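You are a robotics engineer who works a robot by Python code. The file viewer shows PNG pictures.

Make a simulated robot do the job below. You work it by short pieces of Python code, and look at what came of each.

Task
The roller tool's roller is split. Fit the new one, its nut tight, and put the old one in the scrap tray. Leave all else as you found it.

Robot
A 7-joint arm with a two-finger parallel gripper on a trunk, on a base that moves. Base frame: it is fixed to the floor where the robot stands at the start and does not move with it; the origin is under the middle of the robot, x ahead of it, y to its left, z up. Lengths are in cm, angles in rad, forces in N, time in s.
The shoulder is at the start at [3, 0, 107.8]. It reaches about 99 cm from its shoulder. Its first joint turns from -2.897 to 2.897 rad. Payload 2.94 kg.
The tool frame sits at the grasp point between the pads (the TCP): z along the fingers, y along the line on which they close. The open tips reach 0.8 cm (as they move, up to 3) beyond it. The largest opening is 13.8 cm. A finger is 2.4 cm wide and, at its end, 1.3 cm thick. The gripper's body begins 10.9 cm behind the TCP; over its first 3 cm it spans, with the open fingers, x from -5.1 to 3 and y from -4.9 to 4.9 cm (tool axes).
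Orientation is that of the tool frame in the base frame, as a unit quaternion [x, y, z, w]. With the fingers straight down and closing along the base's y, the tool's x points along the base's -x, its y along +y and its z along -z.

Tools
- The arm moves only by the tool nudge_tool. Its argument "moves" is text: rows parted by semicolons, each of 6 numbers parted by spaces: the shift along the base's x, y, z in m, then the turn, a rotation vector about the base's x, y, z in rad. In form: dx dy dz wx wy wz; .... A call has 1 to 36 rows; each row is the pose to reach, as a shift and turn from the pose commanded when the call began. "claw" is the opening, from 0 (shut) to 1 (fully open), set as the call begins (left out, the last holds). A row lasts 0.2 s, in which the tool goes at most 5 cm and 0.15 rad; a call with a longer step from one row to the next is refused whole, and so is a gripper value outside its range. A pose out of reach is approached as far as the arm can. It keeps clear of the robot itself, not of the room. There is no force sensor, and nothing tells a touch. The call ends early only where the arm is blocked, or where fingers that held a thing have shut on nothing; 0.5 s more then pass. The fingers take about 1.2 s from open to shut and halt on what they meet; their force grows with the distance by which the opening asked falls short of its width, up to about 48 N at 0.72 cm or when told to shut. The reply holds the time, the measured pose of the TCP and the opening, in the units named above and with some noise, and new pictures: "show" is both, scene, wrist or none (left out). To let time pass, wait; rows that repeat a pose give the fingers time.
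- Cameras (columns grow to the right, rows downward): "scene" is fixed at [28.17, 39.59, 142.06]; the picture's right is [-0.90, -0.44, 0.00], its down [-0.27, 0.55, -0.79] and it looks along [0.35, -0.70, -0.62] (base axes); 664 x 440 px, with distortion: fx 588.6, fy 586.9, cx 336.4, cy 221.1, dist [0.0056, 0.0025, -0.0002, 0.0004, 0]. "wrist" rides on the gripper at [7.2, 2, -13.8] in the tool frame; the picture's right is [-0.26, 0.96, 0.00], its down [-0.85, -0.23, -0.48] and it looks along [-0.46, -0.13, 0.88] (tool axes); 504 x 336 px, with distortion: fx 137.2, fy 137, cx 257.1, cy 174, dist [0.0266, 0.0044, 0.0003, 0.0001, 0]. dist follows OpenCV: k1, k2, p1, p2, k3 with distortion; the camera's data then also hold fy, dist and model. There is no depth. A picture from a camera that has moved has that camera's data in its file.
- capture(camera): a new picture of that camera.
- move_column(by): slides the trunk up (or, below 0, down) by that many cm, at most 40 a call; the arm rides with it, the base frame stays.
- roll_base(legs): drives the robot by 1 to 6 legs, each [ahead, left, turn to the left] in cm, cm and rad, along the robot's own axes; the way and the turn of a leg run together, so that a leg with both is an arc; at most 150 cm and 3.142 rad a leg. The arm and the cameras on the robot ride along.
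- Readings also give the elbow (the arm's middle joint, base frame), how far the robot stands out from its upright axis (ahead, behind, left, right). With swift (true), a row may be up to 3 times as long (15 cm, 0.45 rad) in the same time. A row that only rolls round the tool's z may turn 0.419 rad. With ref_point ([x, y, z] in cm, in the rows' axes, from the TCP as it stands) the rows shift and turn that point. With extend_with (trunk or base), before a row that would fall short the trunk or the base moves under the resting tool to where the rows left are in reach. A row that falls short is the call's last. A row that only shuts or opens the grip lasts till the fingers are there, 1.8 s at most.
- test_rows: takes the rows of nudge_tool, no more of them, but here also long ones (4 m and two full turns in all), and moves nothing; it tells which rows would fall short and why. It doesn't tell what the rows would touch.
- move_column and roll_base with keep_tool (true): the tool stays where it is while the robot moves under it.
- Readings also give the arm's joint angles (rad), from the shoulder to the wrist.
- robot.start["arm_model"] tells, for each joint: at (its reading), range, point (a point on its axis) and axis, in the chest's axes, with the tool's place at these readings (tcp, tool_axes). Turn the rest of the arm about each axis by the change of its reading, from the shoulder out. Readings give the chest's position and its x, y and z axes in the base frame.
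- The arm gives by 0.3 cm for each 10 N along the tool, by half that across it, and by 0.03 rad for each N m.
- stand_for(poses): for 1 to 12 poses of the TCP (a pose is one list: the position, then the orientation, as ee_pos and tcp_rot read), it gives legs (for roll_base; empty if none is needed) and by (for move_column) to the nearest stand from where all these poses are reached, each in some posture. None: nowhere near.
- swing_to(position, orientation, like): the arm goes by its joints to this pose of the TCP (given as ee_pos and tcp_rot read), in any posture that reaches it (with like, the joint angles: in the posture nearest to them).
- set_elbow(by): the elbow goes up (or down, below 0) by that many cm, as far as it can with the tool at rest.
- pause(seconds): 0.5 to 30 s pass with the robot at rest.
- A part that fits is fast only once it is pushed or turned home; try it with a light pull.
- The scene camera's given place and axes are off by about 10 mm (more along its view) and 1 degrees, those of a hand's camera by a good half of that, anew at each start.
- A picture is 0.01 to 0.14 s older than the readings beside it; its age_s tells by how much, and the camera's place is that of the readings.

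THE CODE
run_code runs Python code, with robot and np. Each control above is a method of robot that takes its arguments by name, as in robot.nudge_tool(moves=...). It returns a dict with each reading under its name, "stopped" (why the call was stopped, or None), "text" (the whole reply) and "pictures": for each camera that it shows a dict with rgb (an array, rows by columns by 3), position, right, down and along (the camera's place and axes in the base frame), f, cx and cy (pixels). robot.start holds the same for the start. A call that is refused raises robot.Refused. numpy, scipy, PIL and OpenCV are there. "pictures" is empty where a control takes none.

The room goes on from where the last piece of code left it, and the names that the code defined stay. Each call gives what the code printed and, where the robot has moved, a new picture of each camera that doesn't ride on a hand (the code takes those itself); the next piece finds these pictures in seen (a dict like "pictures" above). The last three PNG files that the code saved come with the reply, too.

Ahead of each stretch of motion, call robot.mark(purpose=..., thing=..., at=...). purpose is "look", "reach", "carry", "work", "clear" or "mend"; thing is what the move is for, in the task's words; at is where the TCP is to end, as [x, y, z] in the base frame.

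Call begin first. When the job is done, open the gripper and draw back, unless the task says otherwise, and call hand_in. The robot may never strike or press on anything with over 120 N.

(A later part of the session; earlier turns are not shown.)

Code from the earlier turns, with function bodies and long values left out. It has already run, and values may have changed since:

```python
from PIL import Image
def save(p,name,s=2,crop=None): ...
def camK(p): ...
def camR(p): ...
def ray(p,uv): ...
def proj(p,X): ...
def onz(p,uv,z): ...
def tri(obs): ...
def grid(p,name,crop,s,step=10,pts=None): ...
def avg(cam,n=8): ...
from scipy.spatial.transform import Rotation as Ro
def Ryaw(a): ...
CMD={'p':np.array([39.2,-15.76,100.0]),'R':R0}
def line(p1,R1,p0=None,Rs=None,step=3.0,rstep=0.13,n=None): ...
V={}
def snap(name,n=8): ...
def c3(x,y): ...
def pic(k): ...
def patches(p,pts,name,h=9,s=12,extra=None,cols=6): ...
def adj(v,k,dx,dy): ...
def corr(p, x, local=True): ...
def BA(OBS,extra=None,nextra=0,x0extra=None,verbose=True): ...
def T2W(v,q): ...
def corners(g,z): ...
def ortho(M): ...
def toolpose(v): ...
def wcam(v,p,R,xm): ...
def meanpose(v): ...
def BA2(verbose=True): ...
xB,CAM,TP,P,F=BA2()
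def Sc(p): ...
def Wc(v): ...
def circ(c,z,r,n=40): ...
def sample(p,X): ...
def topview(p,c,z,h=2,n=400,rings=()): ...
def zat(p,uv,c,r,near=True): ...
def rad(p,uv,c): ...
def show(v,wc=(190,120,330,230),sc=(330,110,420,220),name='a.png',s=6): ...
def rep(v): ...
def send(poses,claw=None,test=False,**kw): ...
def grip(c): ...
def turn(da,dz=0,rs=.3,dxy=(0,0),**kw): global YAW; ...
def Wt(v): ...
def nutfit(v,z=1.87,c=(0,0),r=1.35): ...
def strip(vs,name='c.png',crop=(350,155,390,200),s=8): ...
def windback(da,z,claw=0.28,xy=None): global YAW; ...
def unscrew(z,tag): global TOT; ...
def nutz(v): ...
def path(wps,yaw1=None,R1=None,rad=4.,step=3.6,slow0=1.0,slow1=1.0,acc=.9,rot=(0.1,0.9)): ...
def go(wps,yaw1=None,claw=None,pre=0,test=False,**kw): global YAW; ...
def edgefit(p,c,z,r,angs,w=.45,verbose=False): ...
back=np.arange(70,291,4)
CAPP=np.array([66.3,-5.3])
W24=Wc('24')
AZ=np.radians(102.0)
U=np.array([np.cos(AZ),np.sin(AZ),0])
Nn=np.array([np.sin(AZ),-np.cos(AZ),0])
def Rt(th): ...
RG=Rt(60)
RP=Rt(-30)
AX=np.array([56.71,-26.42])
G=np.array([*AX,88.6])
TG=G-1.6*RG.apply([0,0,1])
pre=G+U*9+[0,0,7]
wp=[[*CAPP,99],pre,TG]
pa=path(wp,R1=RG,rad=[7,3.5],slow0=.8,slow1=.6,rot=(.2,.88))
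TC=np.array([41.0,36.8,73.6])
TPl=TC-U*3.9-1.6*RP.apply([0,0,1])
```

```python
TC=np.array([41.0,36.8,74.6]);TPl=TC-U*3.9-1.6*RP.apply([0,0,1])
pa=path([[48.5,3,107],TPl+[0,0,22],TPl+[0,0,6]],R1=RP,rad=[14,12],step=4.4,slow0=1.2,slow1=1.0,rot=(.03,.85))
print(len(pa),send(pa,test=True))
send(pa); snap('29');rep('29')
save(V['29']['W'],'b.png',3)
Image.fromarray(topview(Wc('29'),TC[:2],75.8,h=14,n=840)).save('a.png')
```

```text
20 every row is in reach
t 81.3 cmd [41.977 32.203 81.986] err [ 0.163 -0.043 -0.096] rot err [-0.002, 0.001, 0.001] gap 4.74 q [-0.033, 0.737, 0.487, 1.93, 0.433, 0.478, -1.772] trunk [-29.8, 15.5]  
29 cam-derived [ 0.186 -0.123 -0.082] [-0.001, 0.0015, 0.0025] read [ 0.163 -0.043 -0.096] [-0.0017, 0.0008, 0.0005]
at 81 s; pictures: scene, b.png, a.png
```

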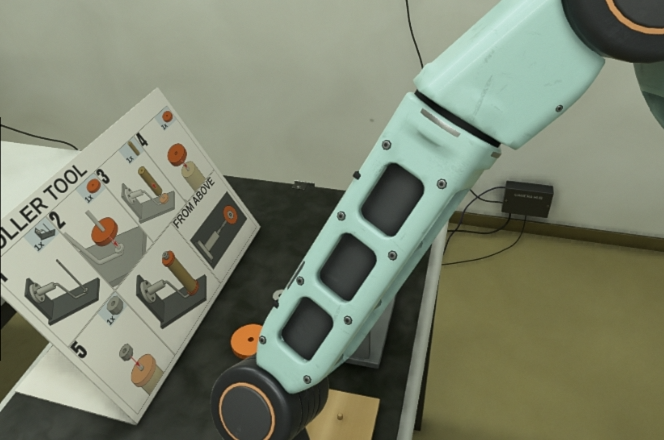

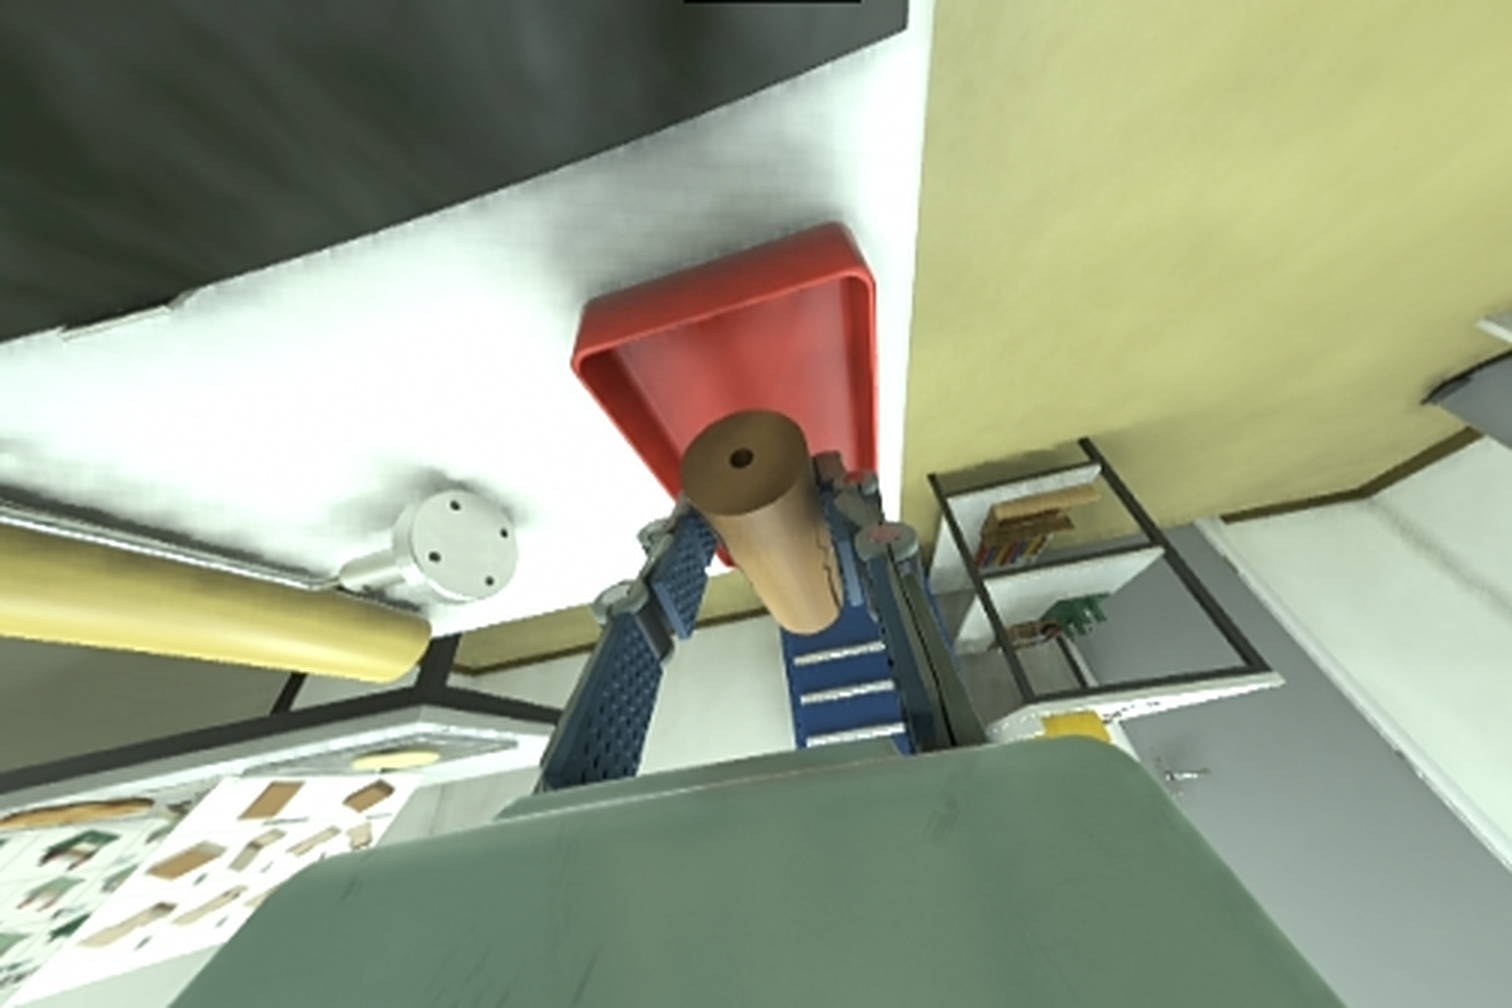

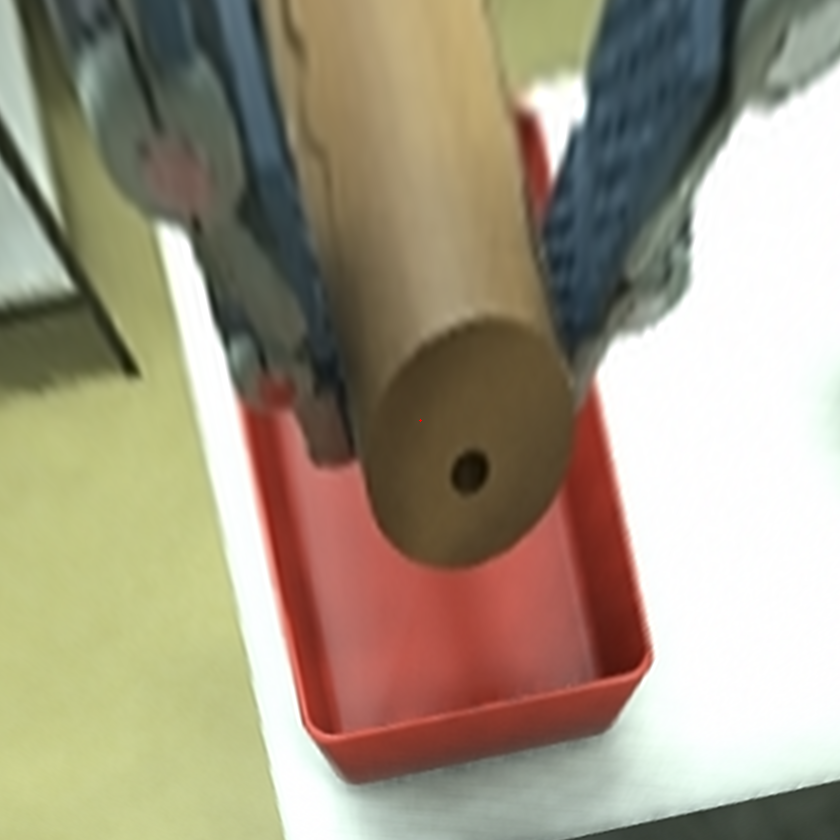

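```python
W29=Wc('29');print(W29['position'])
print('rim',tri([(W29,c3(874,270)),(CAM['0'],(446.3,66.5)),(CAM['3'],(126,204)),(W24,c3(1460,802))]))
print('bottom nr',tri([(W29,c3(841,224)),(CAM['3'],(133.5,197.3)),(CAM['0'],(426.3,72)),(W24,c3(1360,742))]))
print('bottom fr',tri([(W29,c3(585,303)),(CAM['0'],(422.8,118)),(Wc('22'),c3(1418,455))]))
print('rim fr',tri([(W29,c3(573,357)),(CAM['0'],(440,119.3)),(Wc('22'),c3(1485,467))]))
def onplane(p,uv,X,n):
    o,d=ray(p,uv);return o+d*((np.array(X)-o)@n)/(d@n)
print('inner floor edge',onplane(W29,c3(640,400),[48.6,28.4,75.8],Nn),'outer bottom',onplane(W29,c3(710,260),[43.05,27.2,75.8],U))
grid(W29,'a.png',(180,65,305,175),10)
```

```text
[42.465 18.69  90.585]
rim (array([37.201, 26.15 , 75.718]), [0.08, 0.12, 0.19, 0.16])
bottom nr (array([37.561, 26.189, 72.143]), [0.05, 0.14, 0.19, 0.16])
bottom fr (array([48.486, 28.345, 72.26 ]), [0.08, 0.18, 0.25])
rim fr (array([48.512, 28.495, 75.699]), [0.05, 0.07, 0.03])
inner floor edge [47.566 33.263 72.609] outer bottom [42.929 27.174 71.932]
at 81 s; pictures: a.png
```

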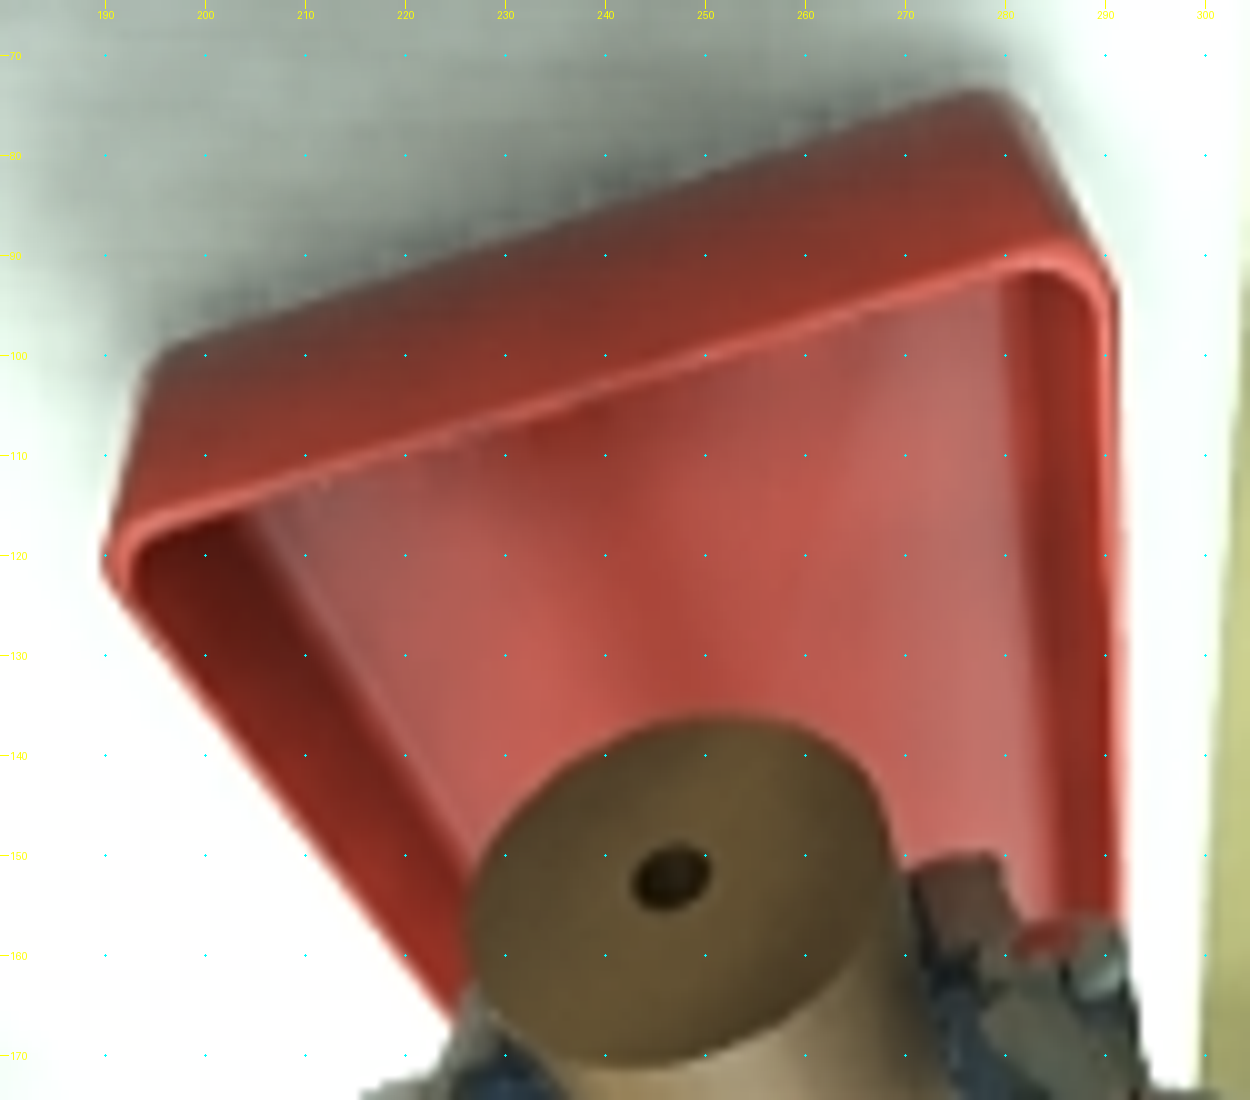

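```python
pd=np.array([41.85,32.2,76.2])
send(path([pd],step=2.,slow0=1.2,slow1=.3,acc=.4)); snap('30')
robot.mark(purpose='clear',thing='old roller',at=(pd+[0,0,10]).tolist())
grip(0.455); snap('31')
show('30');save(V['31']['W'],'b.png',3)
```

```text
t 82.8 cmd [41.85 32.2  76.2 ] err [ 0.11  0.06 -0.04] rot err [-0.003, 0.002, 0.002] gap 4.74 q [-0.031, 0.881, 0.49, 1.909, 0.41, 0.37, -1.819] trunk [-29.8, 15.5]  
t 83.6 cmd [41.85 32.2  76.2 ] err [-0.17  0.03 -0.02] rot err [-0.002, 0.001, 0.001] gap 6.27 q [-0.03, 0.881, 0.492, 1.913, 0.412, 0.367, -1.819] trunk [-29.8, 15.5]
at 84 s; pictures: scene, a.png, b.png
```

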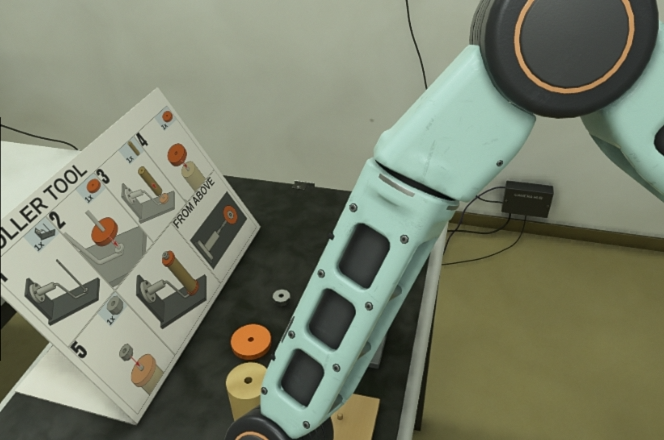

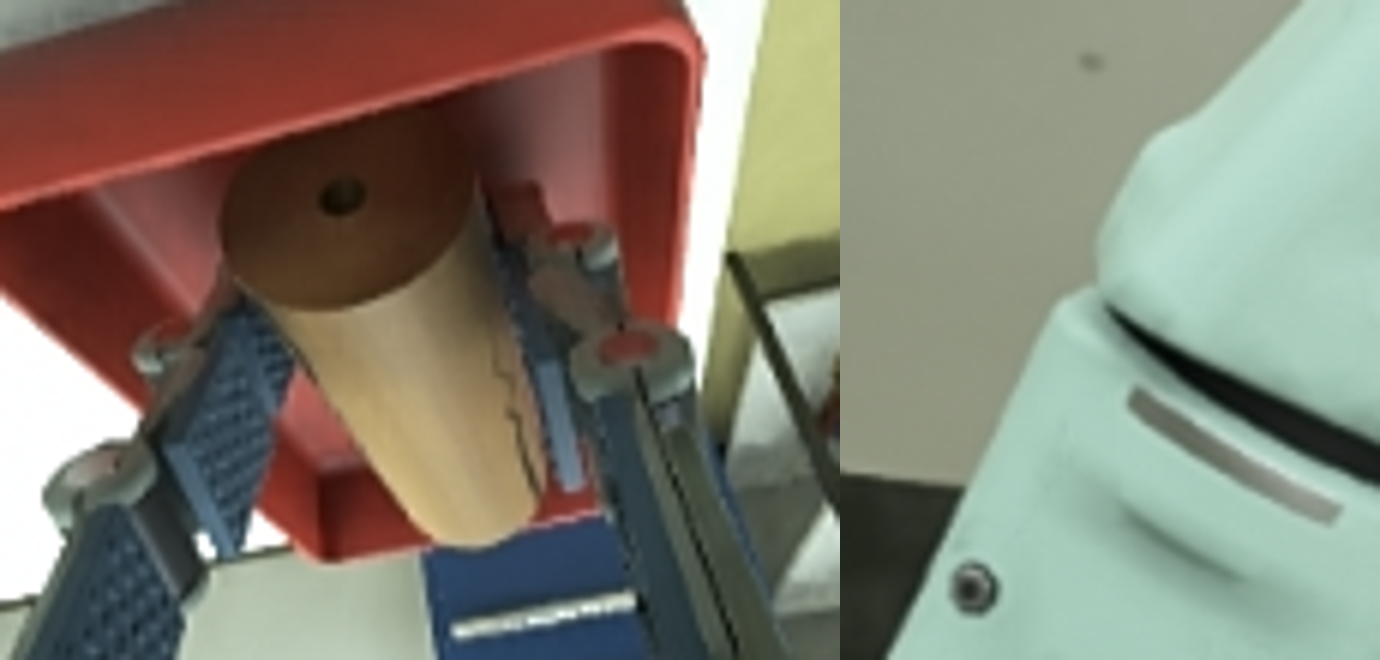

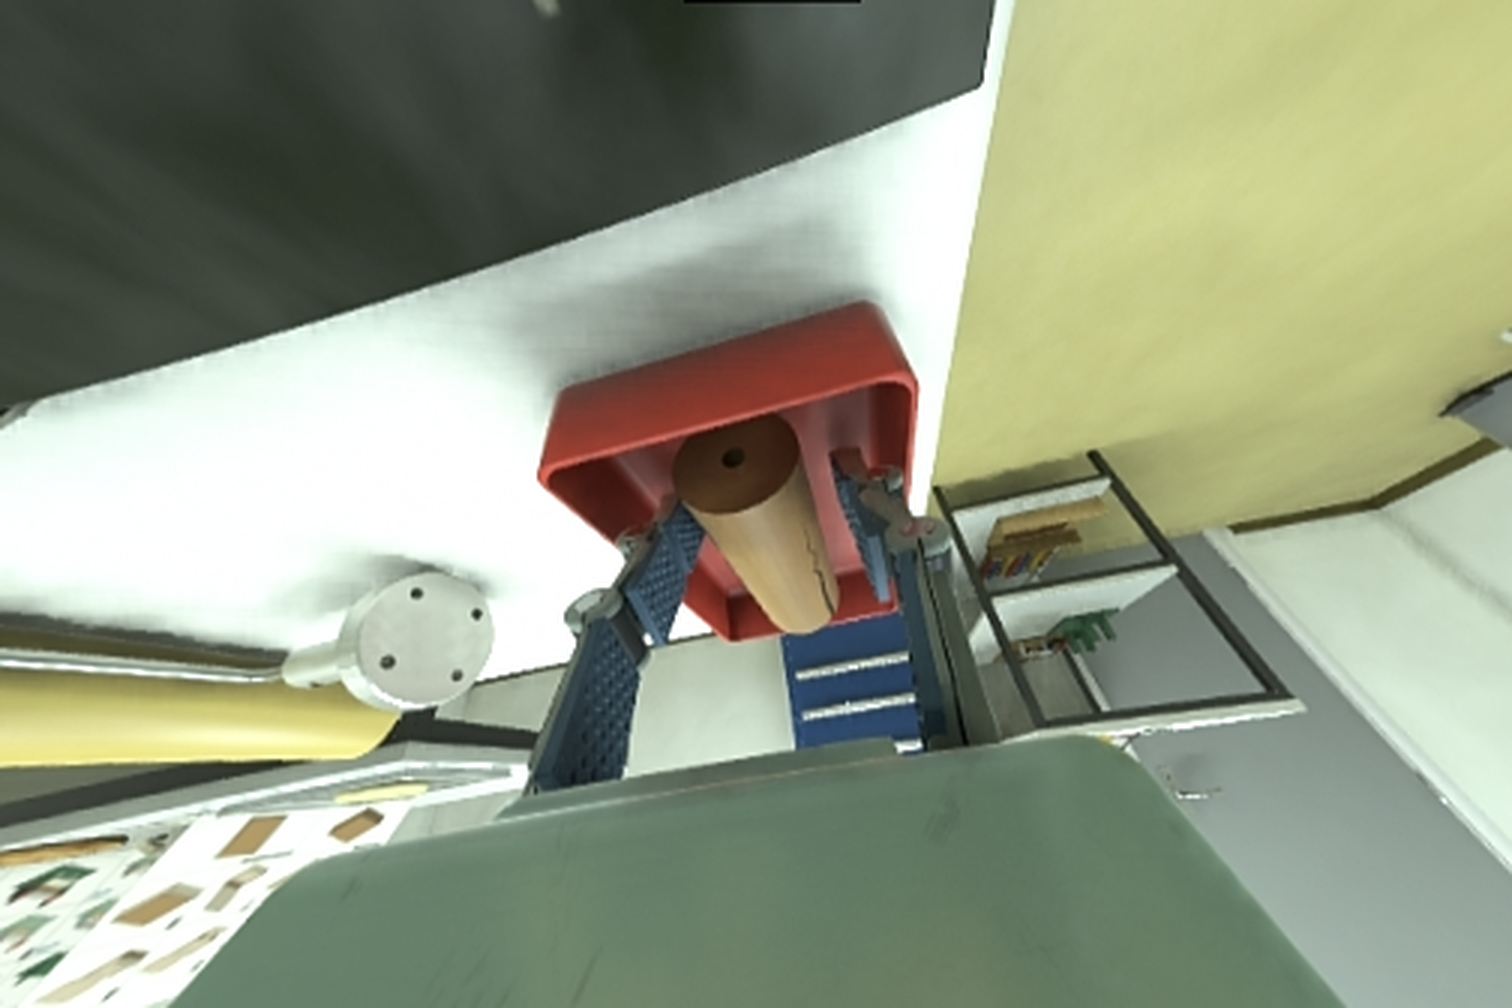

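```python
NEW=P['new'][:2].copy()
robot.mark(purpose='reach',thing='new roller',at=[*NEW,87.0])
YAW=0.7
pa=path([pd+[0,0,20],[*NEW,99.5],[*NEW,93]],R1=Ryaw(YAW),rad=[9,5],step=4.,slow0=.8,slow1=1.,rot=(.12,.9))
send(pa); snap('32');rep('32')
print(edgefit(Wc('32'),NEW,88.45,2.4,np.arange(0,360,4),w=.3),edgefit(Wc('32'),NEW,88.45,.42,np.arange(0,360,4),w=.3))
print(edgefit(Sc(V['0']['S']),NEW,88.45,2.4,np.arange(0,360,4),w=.3),edgefit(Sc(V['28']['S']),NEW,88.45,2.4,np.arange(0,360,4),w=.3))
save(V['32']['W'],'b.png',3)
```

```text
t 87.0 cmd [55.693  8.84  93.   ] err [-0.043 -0.05   0.09 ] rot err [-0.003, 0.003, 0.0] gap 6.27 q [-0.246, 0.571, -0.11, 1.576, 0.068, 1.002, -0.585] trunk [-29.8, 15.5]  
32 cam-derived [ 0.101 -0.111 -0.059] [-0.0025, 0.0017, 0.0023] read [-0.043 -0.05   0.09 ] [-0.0033, 0.0031, 0.0004]
(array([55.842,  8.81 ]), np.float64(2.416), np.float64(0.013)) (array([55.841,  8.791]), np.float64(0.43), np.float64(0.013))
(array([55.69,  8.84]), np.float64(2.416), np.float64(0.007)) (array([55.69 ,  8.839]), np.float64(2.417), np.float64(0.007))
at 87 s; pictures: scene, b.png
```

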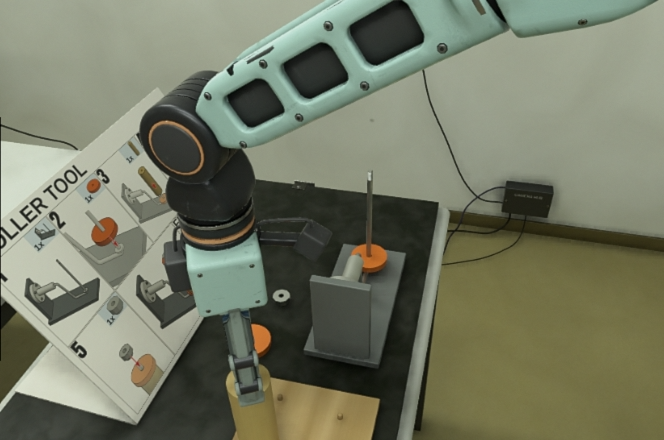

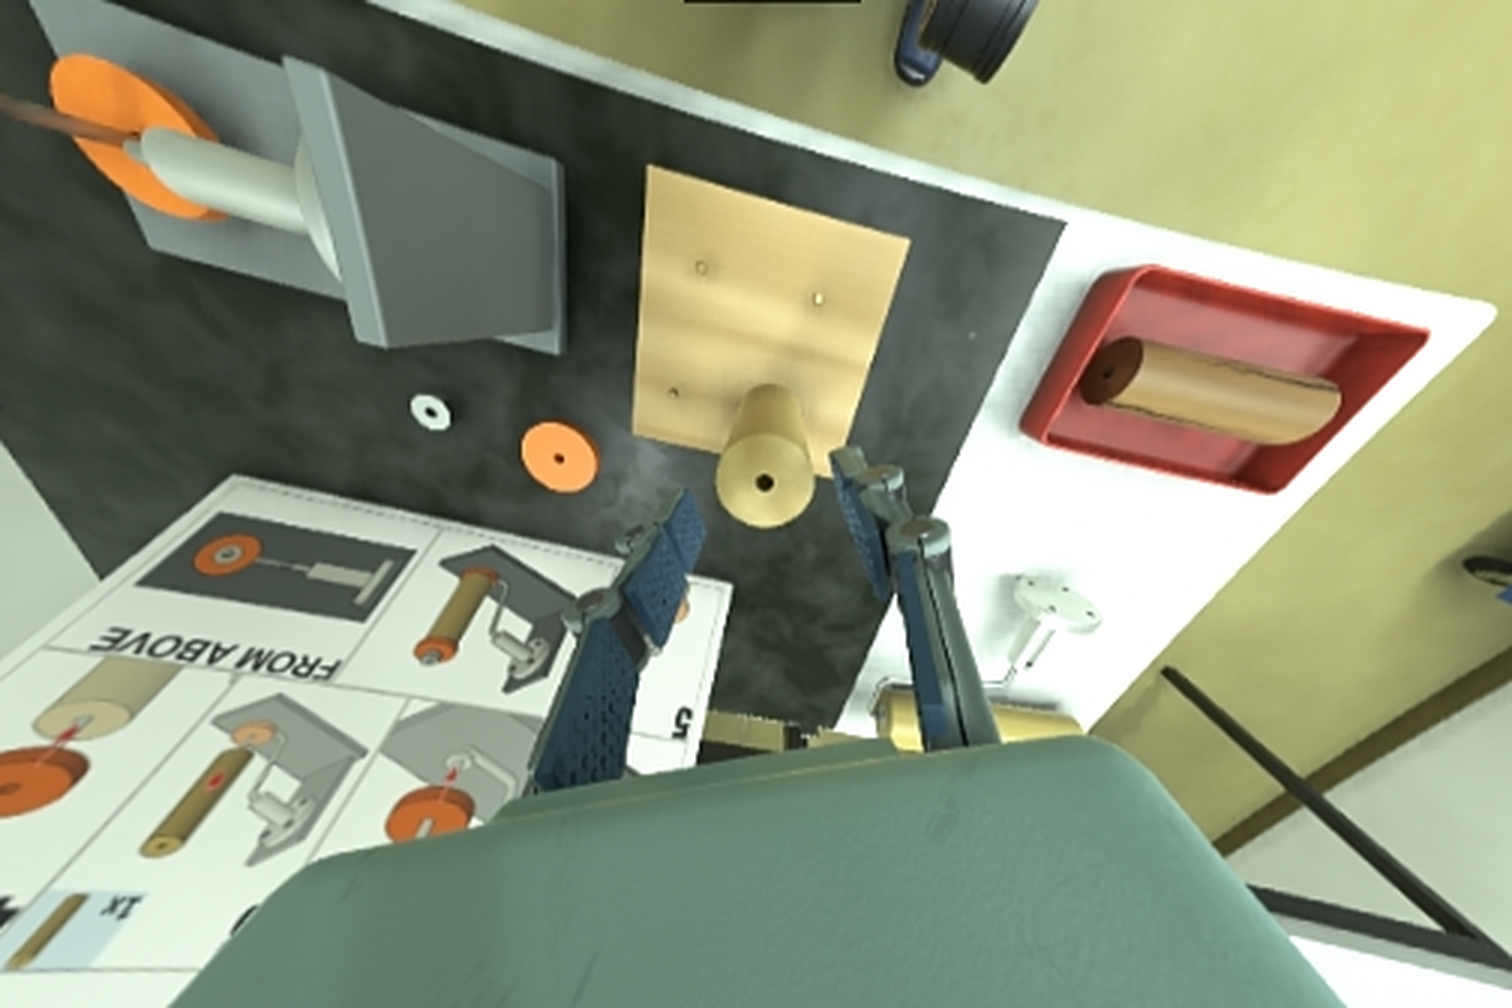

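```python
NEW=np.array([55.8,8.86])
go([[*NEW,87.0]],step=2.,slow1=.6,acc=.5); snap('33')
print('in tool',edgefit(Wt('33'),(0,0),-1.5,2.4,back,w=.15),edgefit(Wt('33'),(0,0),-1.5,.42,np.arange(0,360,4),w=.25))
send([(CMD['p'],CMD['R'])]*2,claw=0); snap('34')
print('in tool',edgefit(Wt('34'),(0,0),-1.5,.42,np.arange(0,360,4),w=.25))
robot.mark(purpose='carry',thing='new roller',at=[*AX,90.2])
wp=[[*NEW,110],[*AX,110],[*AX,107.6]]
t=go(wp,0.5,rad=[12,2.2],step=3.6,slow0=.6,slow1=.5,acc=.7,test=True);print(t)
if 'every row' in t[1]:
    go(wp,0.5,rad=[12,2.2],step=3.6,slow0=.6,slow1=.5,acc=.7); snap('35',12);rep('35')
    show('35',wc=(190,100,330,210),sc=(325,80,415,190))
    grid(V['35']['S'],'b.png',(345,145,395,190),20,step=5)
```

```text
t 88.4 cmd [55.8   8.86 87.  ] err [-0.15 -0.12  0.04] rot err [-0.001, 0.002, 0.002] gap 6.27 q [-0.237, 0.658, -0.098, 1.62, 0.075, 0.869, -0.59] trunk [-29.8, 15.5]  
in tool (array([-0.09 , -0.073]), np.float64(2.413), np.float64(0.007)) (array([-0.067, -0.084]), np.float64(0.428), np.float64(0.006))
t 89.6 cmd [55.8   8.86 87.  ] err [-0.14 -0.13  0.08] rot err [-0.001, 0.002, 0.002] gap 4.76 q [-0.236, 0.658, -0.098, 1.62, 0.077, 0.869, -0.592] trunk [-29.8, 15.5]  
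in tool (array([-0.044,  0.002]), np.float64(0.429), np.float64(0.006))
(20, 'every row is in reach')
t 94.1 cmd [ 56.71 -26.42 107.6 ] err [-0.08  0.02 -0.14] rot err [-0.001, 0.004, 0.003] gap 4.76 q [0.325, 0.665, -0.255, 1.0, 0.155, 1.494, -1.04] trunk [-29.8, 15.5]  
35 cam-derived [ 0.051 -0.061 -0.106] [-0.0018, 0.0018, 0.0009] read [-0.08  0.02 -0.14] [-0.001, 0.0039, 0.003]
at 94 s; pictures: scene, a.png, b.png
```

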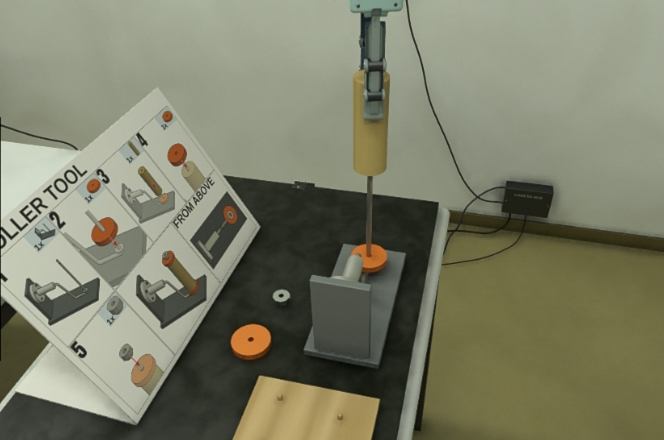

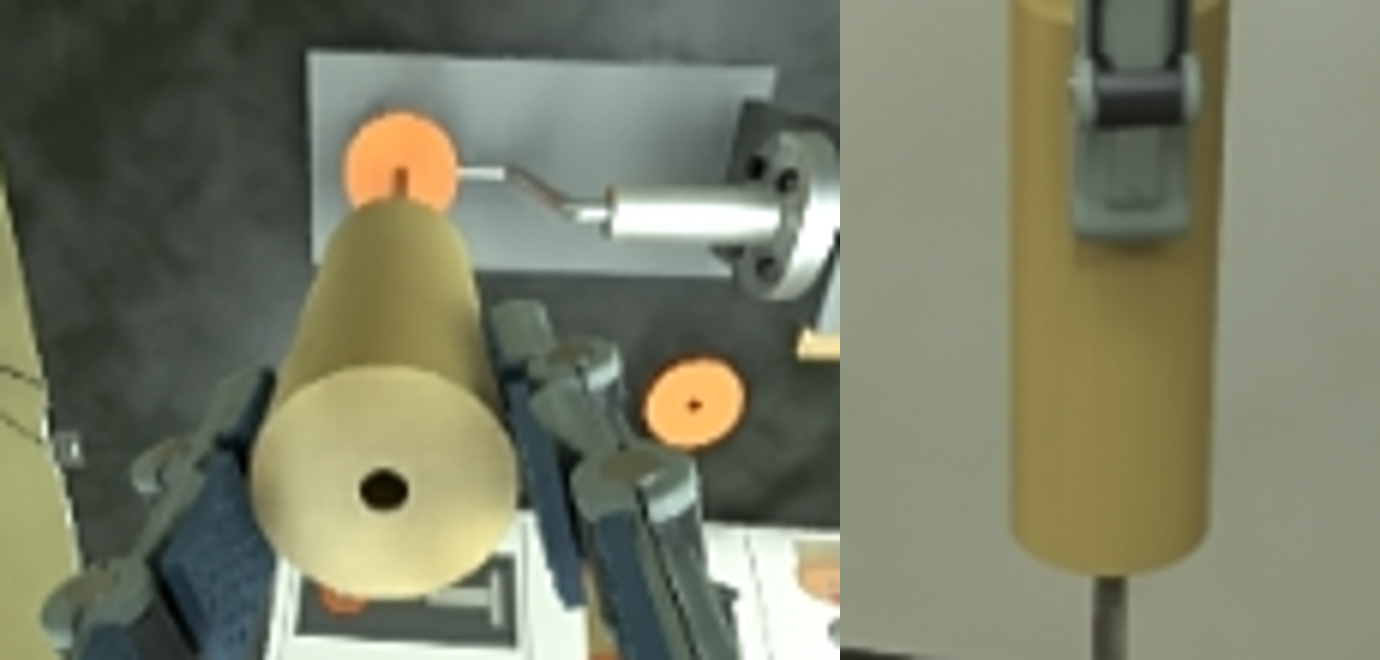

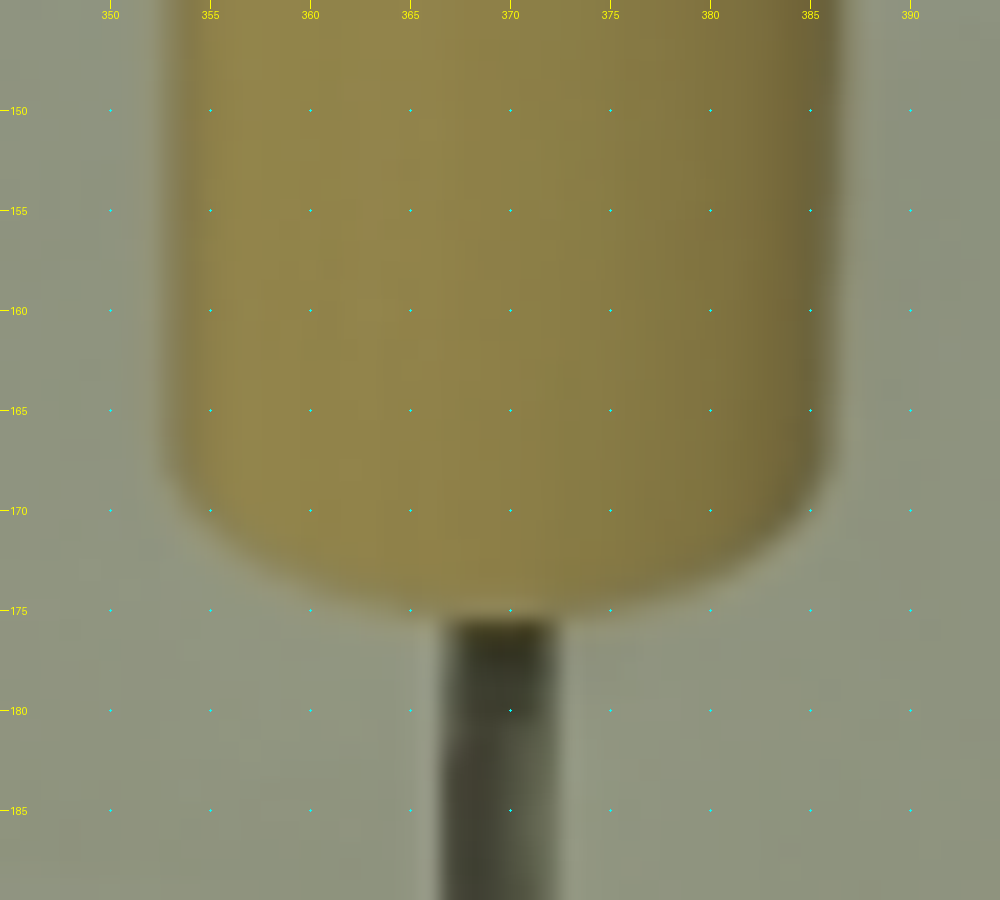

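```python
def halfedge(prof,x,n=6):
    a=prof[:n].mean();b=prof[-n:].mean();f=(prof-b)/(a-b);return x[0]+(x[-1]-x[0])*f.mean()
def sil(p,c,z,r,w=.5,ch=(0,0,1),dz=.5):
    """lateral offset (to the left seen from the camera) and radius of an upright cylinder"""
    d=np.array(c)-p['position'][:2];D=np.linalg.norm(d);d/=D;l=np.array([-d[1],d[0]]);ra=r/np.sqrt(1-(r/D)**2);e=[]
    for sg in(1,-1):
        x=np.linspace(ra-w,ra+w,61);zs=np.linspace(z-dz,z+dz,9)
        X=np.stack([c[0]+sg*l[0]*x[None]+0*zs[:,None],c[1]+sg*l[1]*x[None]+0*zs[:,None],zs[:,None]+0*x[None]],-1)
        e.append(halfedge((sample(p,X)@np.array(ch)).mean(0),x))
    return round((e[0]-e[1])/2,3),round((e[0]+e[1])/2*r/ra,3),l
s35=Sc(V['35']['S']);s28=Sc(V['28']['S']);s24=Sc(V['24']['S'])
for z in (96,99,102,106): print('roller',z,sil(s35,AX,z,2.41))
print('old',sil(s24,AX,91.2,2.41,dz=.2))
print('bottom edge',edgefit(s35,AX,95.0,2.41,np.arange(45,185,3),w=.4))
col=V['35']['S']['rgb'][170:182,:,2].astype(float)
print([ (u,round(halfedge(col[:,u],np.arange(170,182),2),2)) for u in (363,364,375,376)], proj(s35,circ(AX,95.0,2.41,72))[[17,18,19,26,27,28]])
w35=Wc('35')
print('wrist: lower cap',edgefit(w35,AX,77.7,2.9,np.arange(85,305,4),w=.6),'roller bottom',edgefit(w35,AX,95.0,2.41,np.arange(130,260,3),w=.3))
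for z in (96.5,98,101): print(z,sil(w35,AX,z,2.41,ch=(1,0,-1),w=.7))
print(sil(w35,AX,77.7,2.7,ch=(1,0,-1),w=1.1,dz=.1))
print('in tool',edgefit(Wt('35'),(0,0),-1.5,.42,np.arange(0,360,4),w=.25),edgefit(Wt('35'),(0,0),12.5,2.41,np.arange(-50,80,3),w=.3),edgefit(Wt('34'),(0,0),12.5,2.41,np.arange(-50,80,3),w=.3))
grid(w35,'a.png',(230,110,285,165),20,pts=np.vstack([proj(w35,circ(AX,95.0,2.41)),proj(w35,circ(AX,77.7,2.9)),proj(w35,[[*AX,z] for z in(77.7,80,82)])]))
```

```text
roller 96 (np.float64(0.047), np.float64(2.41), array([0.92 , 0.393]))
roller 99 (np.float64(0.048), np.float64(2.399), array([0.92 , 0.393]))
roller 102 (np.float64(0.051), np.float64(2.391), array([0.92 , 0.393]))
roller 106 (np.float64(0.025), np.float64(2.405), array([0.92 , 0.393]))
old (np.float64(-0.018), np.float64(2.41), array([0.92 , 0.393]))
bottom edge (array([ 56.73 , -26.375]), np.float64(2.409), np.float64(0.01))
[(363, np.float64(174.75)), (364, np.float64(174.92)), (375, np.float64(175.26)), (376, np.float64(175.02))] [[361.478 174.221]
 [362.802 174.598]
 [364.181 174.91 ]
 [374.425 175.106]
 [375.829 174.848]
 [377.184 174.521]]
wrist: lower cap (array([ 56.575, -26.568]), np.float64(2.881), np.float64(0.015)) roller bottom (array([ 56.75 , -26.442]), np.float64(2.403), np.float64(0.014))
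96.5 (np.float64(-0.031), np.float64(2.385), array([-0.169,  0.986]))
98 (np.float64(-0.064), np.float64(2.359), array([-0.169,  0.986]))
101 (np.float64(-0.153), np.float64(2.233), array([-0.169,  0.986]))
(np.float64(-0.122), np.float64(2.687), array([-0.169,  0.986]))
in tool (array([-0.044,  0.004]), np.float64(0.428), np.float64(0.006)) (array([-0.071, -0.031]), np.float64(2.402), np.float64(0.014)) (array([0.204, 0.007]), np.float64(2.146), np.float64(0.014))
at 94 s; pictures: a.png
```

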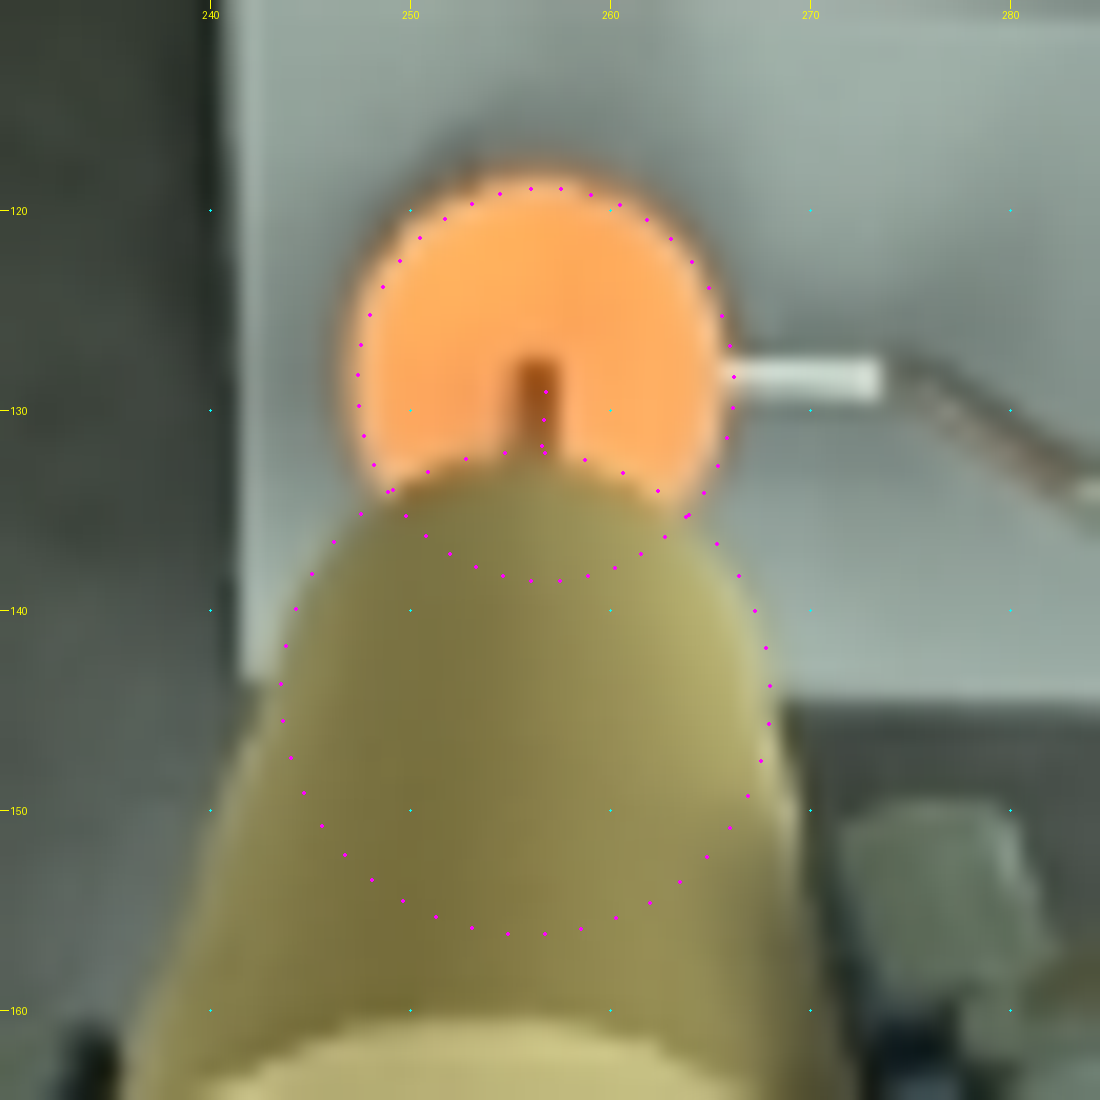

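```python
send([(np.array([56.68,-26.49,z]),CMD['R']) for z in (107.2,106.9,106.6,106.25)]); snap('36');rep('36')
s=Sc(V['36']['S']);print(sil(s,AX,95,2.41),sil(s,AX,104,2.41),edgefit(s,AX,93.68,2.41,np.arange(45,185,3),w=.9))
print('in tool',edgefit(Wt('36'),(0,0),-1.5,.42,np.arange(0,360,4),w=.25))
strip(['35','36'],crop=(345,150,395,195),s=12)
```

```text
t 95.3 cmd [ 56.68 -26.49 106.25] err [0.02 0.03 0.12] rot err [-0.0, 0.002, 0.003] gap 4.76 q [0.325, 0.665, -0.253, 1.037, 0.154, 1.457, -1.044] trunk [-29.8, 15.5]  
36 cam-derived [ 0.005 -0.166 -0.107] [-0.0007, 0.0008, 0.0009] read [0.02 0.03 0.12] [-0.0005, 0.0019, 0.003]
(np.float64(-0.032), np.float64(2.416), array([0.92 , 0.393])) (np.float64(-0.051), np.float64(2.405), array([0.92 , 0.393])) (array([ 56.708, -26.543]), np.float64(2.413), np.float64(0.02))
in tool (array([-0.044,  0.004]), np.float64(0.428), np.float64(0.006))
at 95 s; pictures: scene, c.png
```

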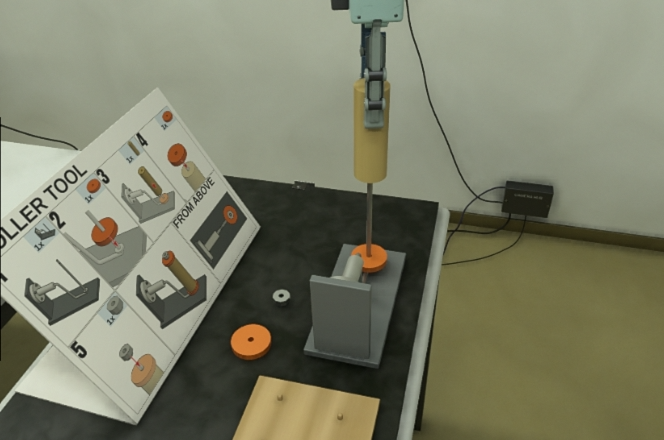

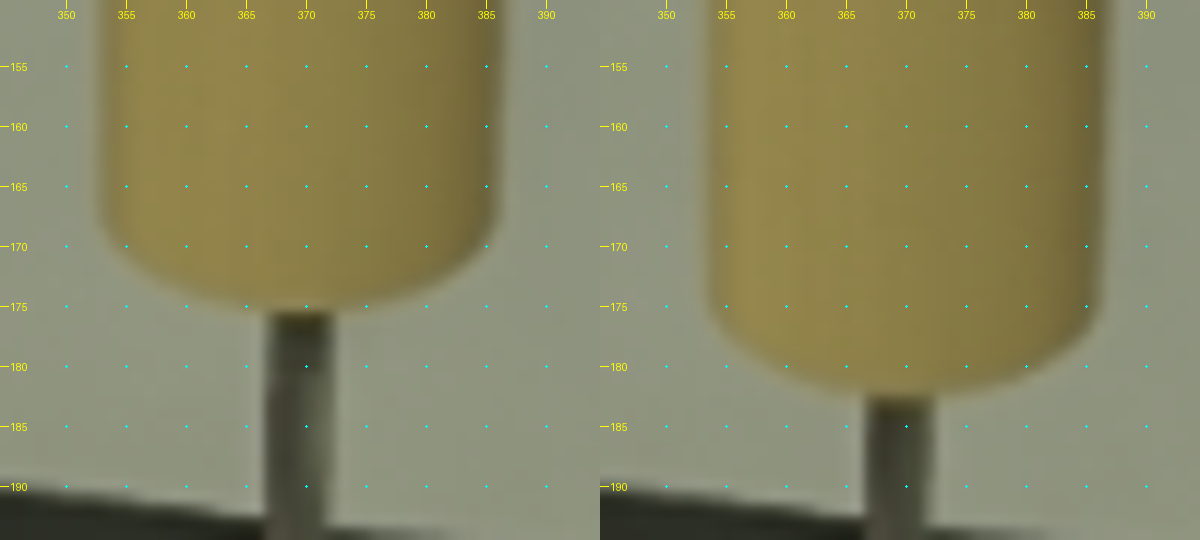

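```python
go([[56.72,-26.45,89.95]],step=2.,slow0=.6,slow1=.3,acc=.35); snap('37');rep('37')
print('in tool',edgefit(Wt('37'),(0,0),-1.5,2.41,np.r_[np.arange(130,231,3)],w=.15))
show('37',sc=(325,165,415,285))
strip(['0','37'],crop=(345,240,395,285),s=12)
```

```text
t 98.1 cmd [ 56.72 -26.45  89.95] err [-0.01  0.02 -0.06] rot err [-0.003, 0.003, 0.003] gap 4.76 q [0.325, 0.784, -0.216, 1.304, 0.169, 1.073, -1.063] trunk [-29.8, 15.5]  
37 cam-derived [-0.009 -0.124  0.061] [-0.0031, 0.0019, 0.0003] read [-0.01  0.02 -0.06] [-0.0029, 0.0034, 0.003]
in tool (array([-0.197, -0.07 ]), np.float64(2.453), np.float64(0.007))
at 98 s; pictures: scene, a.png, c.png
```

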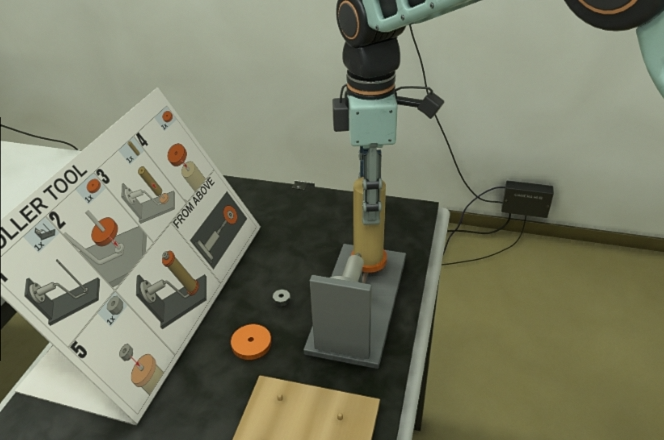

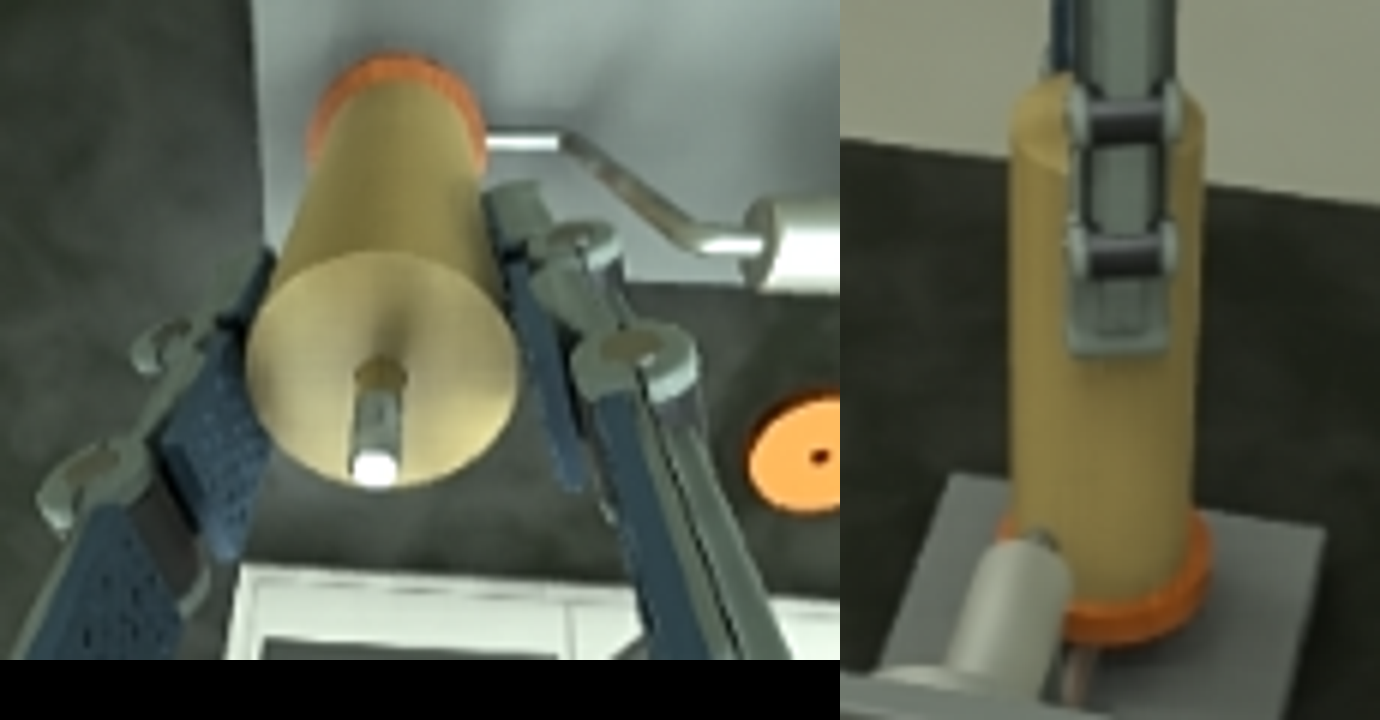

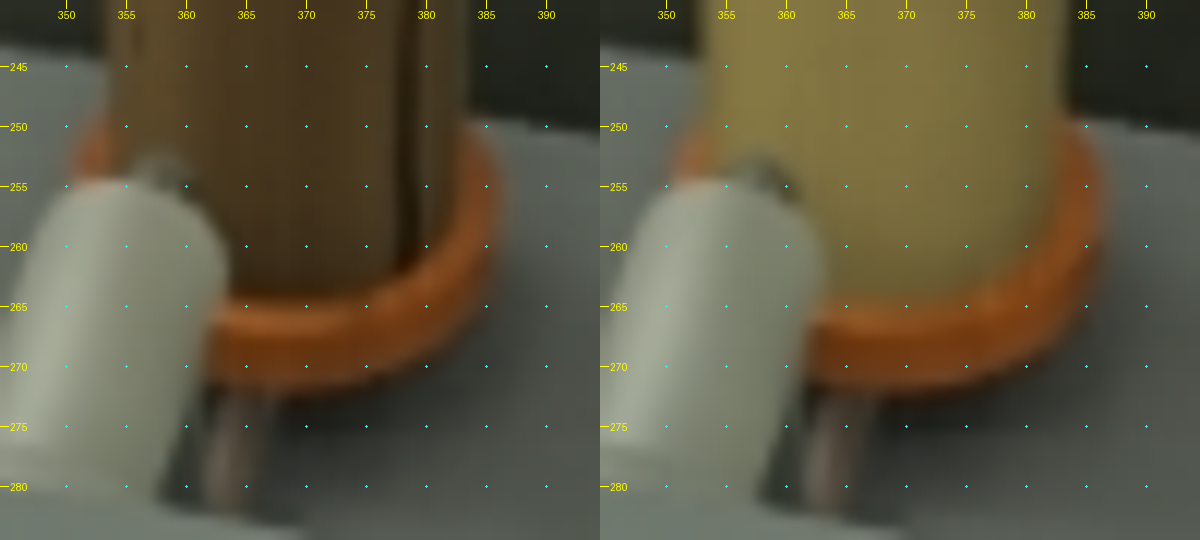

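```python
robot.mark(purpose='clear',thing='new roller',at=[56.72,-26.45,100])
grip(0.53)
robot.mark(purpose='reach',thing='upper end cap',at=[*CAPP,76.87])
go([[56.72,-26.45,102],[*CAPP,102],[*CAPP,76.87]],1.45,rad=[4,8],slow0=.8,slow1=.4,rot=(.15,.7)); snap('38');rep('38')
print('cap in tool',edgefit(Wt('38'),(0,0),2.05,2.9,back,w=.2),edgefit(Wt('38'),(0,0),2.05,.42,np.arange(0,360,4),w=.25))
show('38',sc=(215,245,315,355))
strip(['24','38'],crop=(345,160,395,200),s=12)
```

```text
t 98.9 cmd [ 56.72 -26.45  89.95] err [ 0.    0.01 -0.1 ] rot err [-0.003, 0.003, 0.003] gap 7.27 q [0.325, 0.785, -0.216, 1.304, 0.169, 1.072, -1.063] trunk [-29.8, 15.5]  
t 103.2 cmd [66.3  -5.3  76.87] err [-0.15  0.02  0.06] rot err [0.001, 0.001, -0.005] gap 7.27 q [0.07, 1.07, -0.028, 1.133, 0.031, 0.941, -1.55] trunk [-29.8, 15.5]  
38 cam-derived [-0.015 -0.199  0.095] [0.004, 0.001, -0.0037] read [-0.15  0.02  0.06] [0.0015, 0.0013, -0.0052]
cap in tool (array([ 0.05 , -0.083]), np.float64(2.879), np.float64(0.012)) (array([ 0.063, -0.084]), np.float64(0.414), np.float64(0.006))
at 103 s; pictures: scene, a.png, c.png
```

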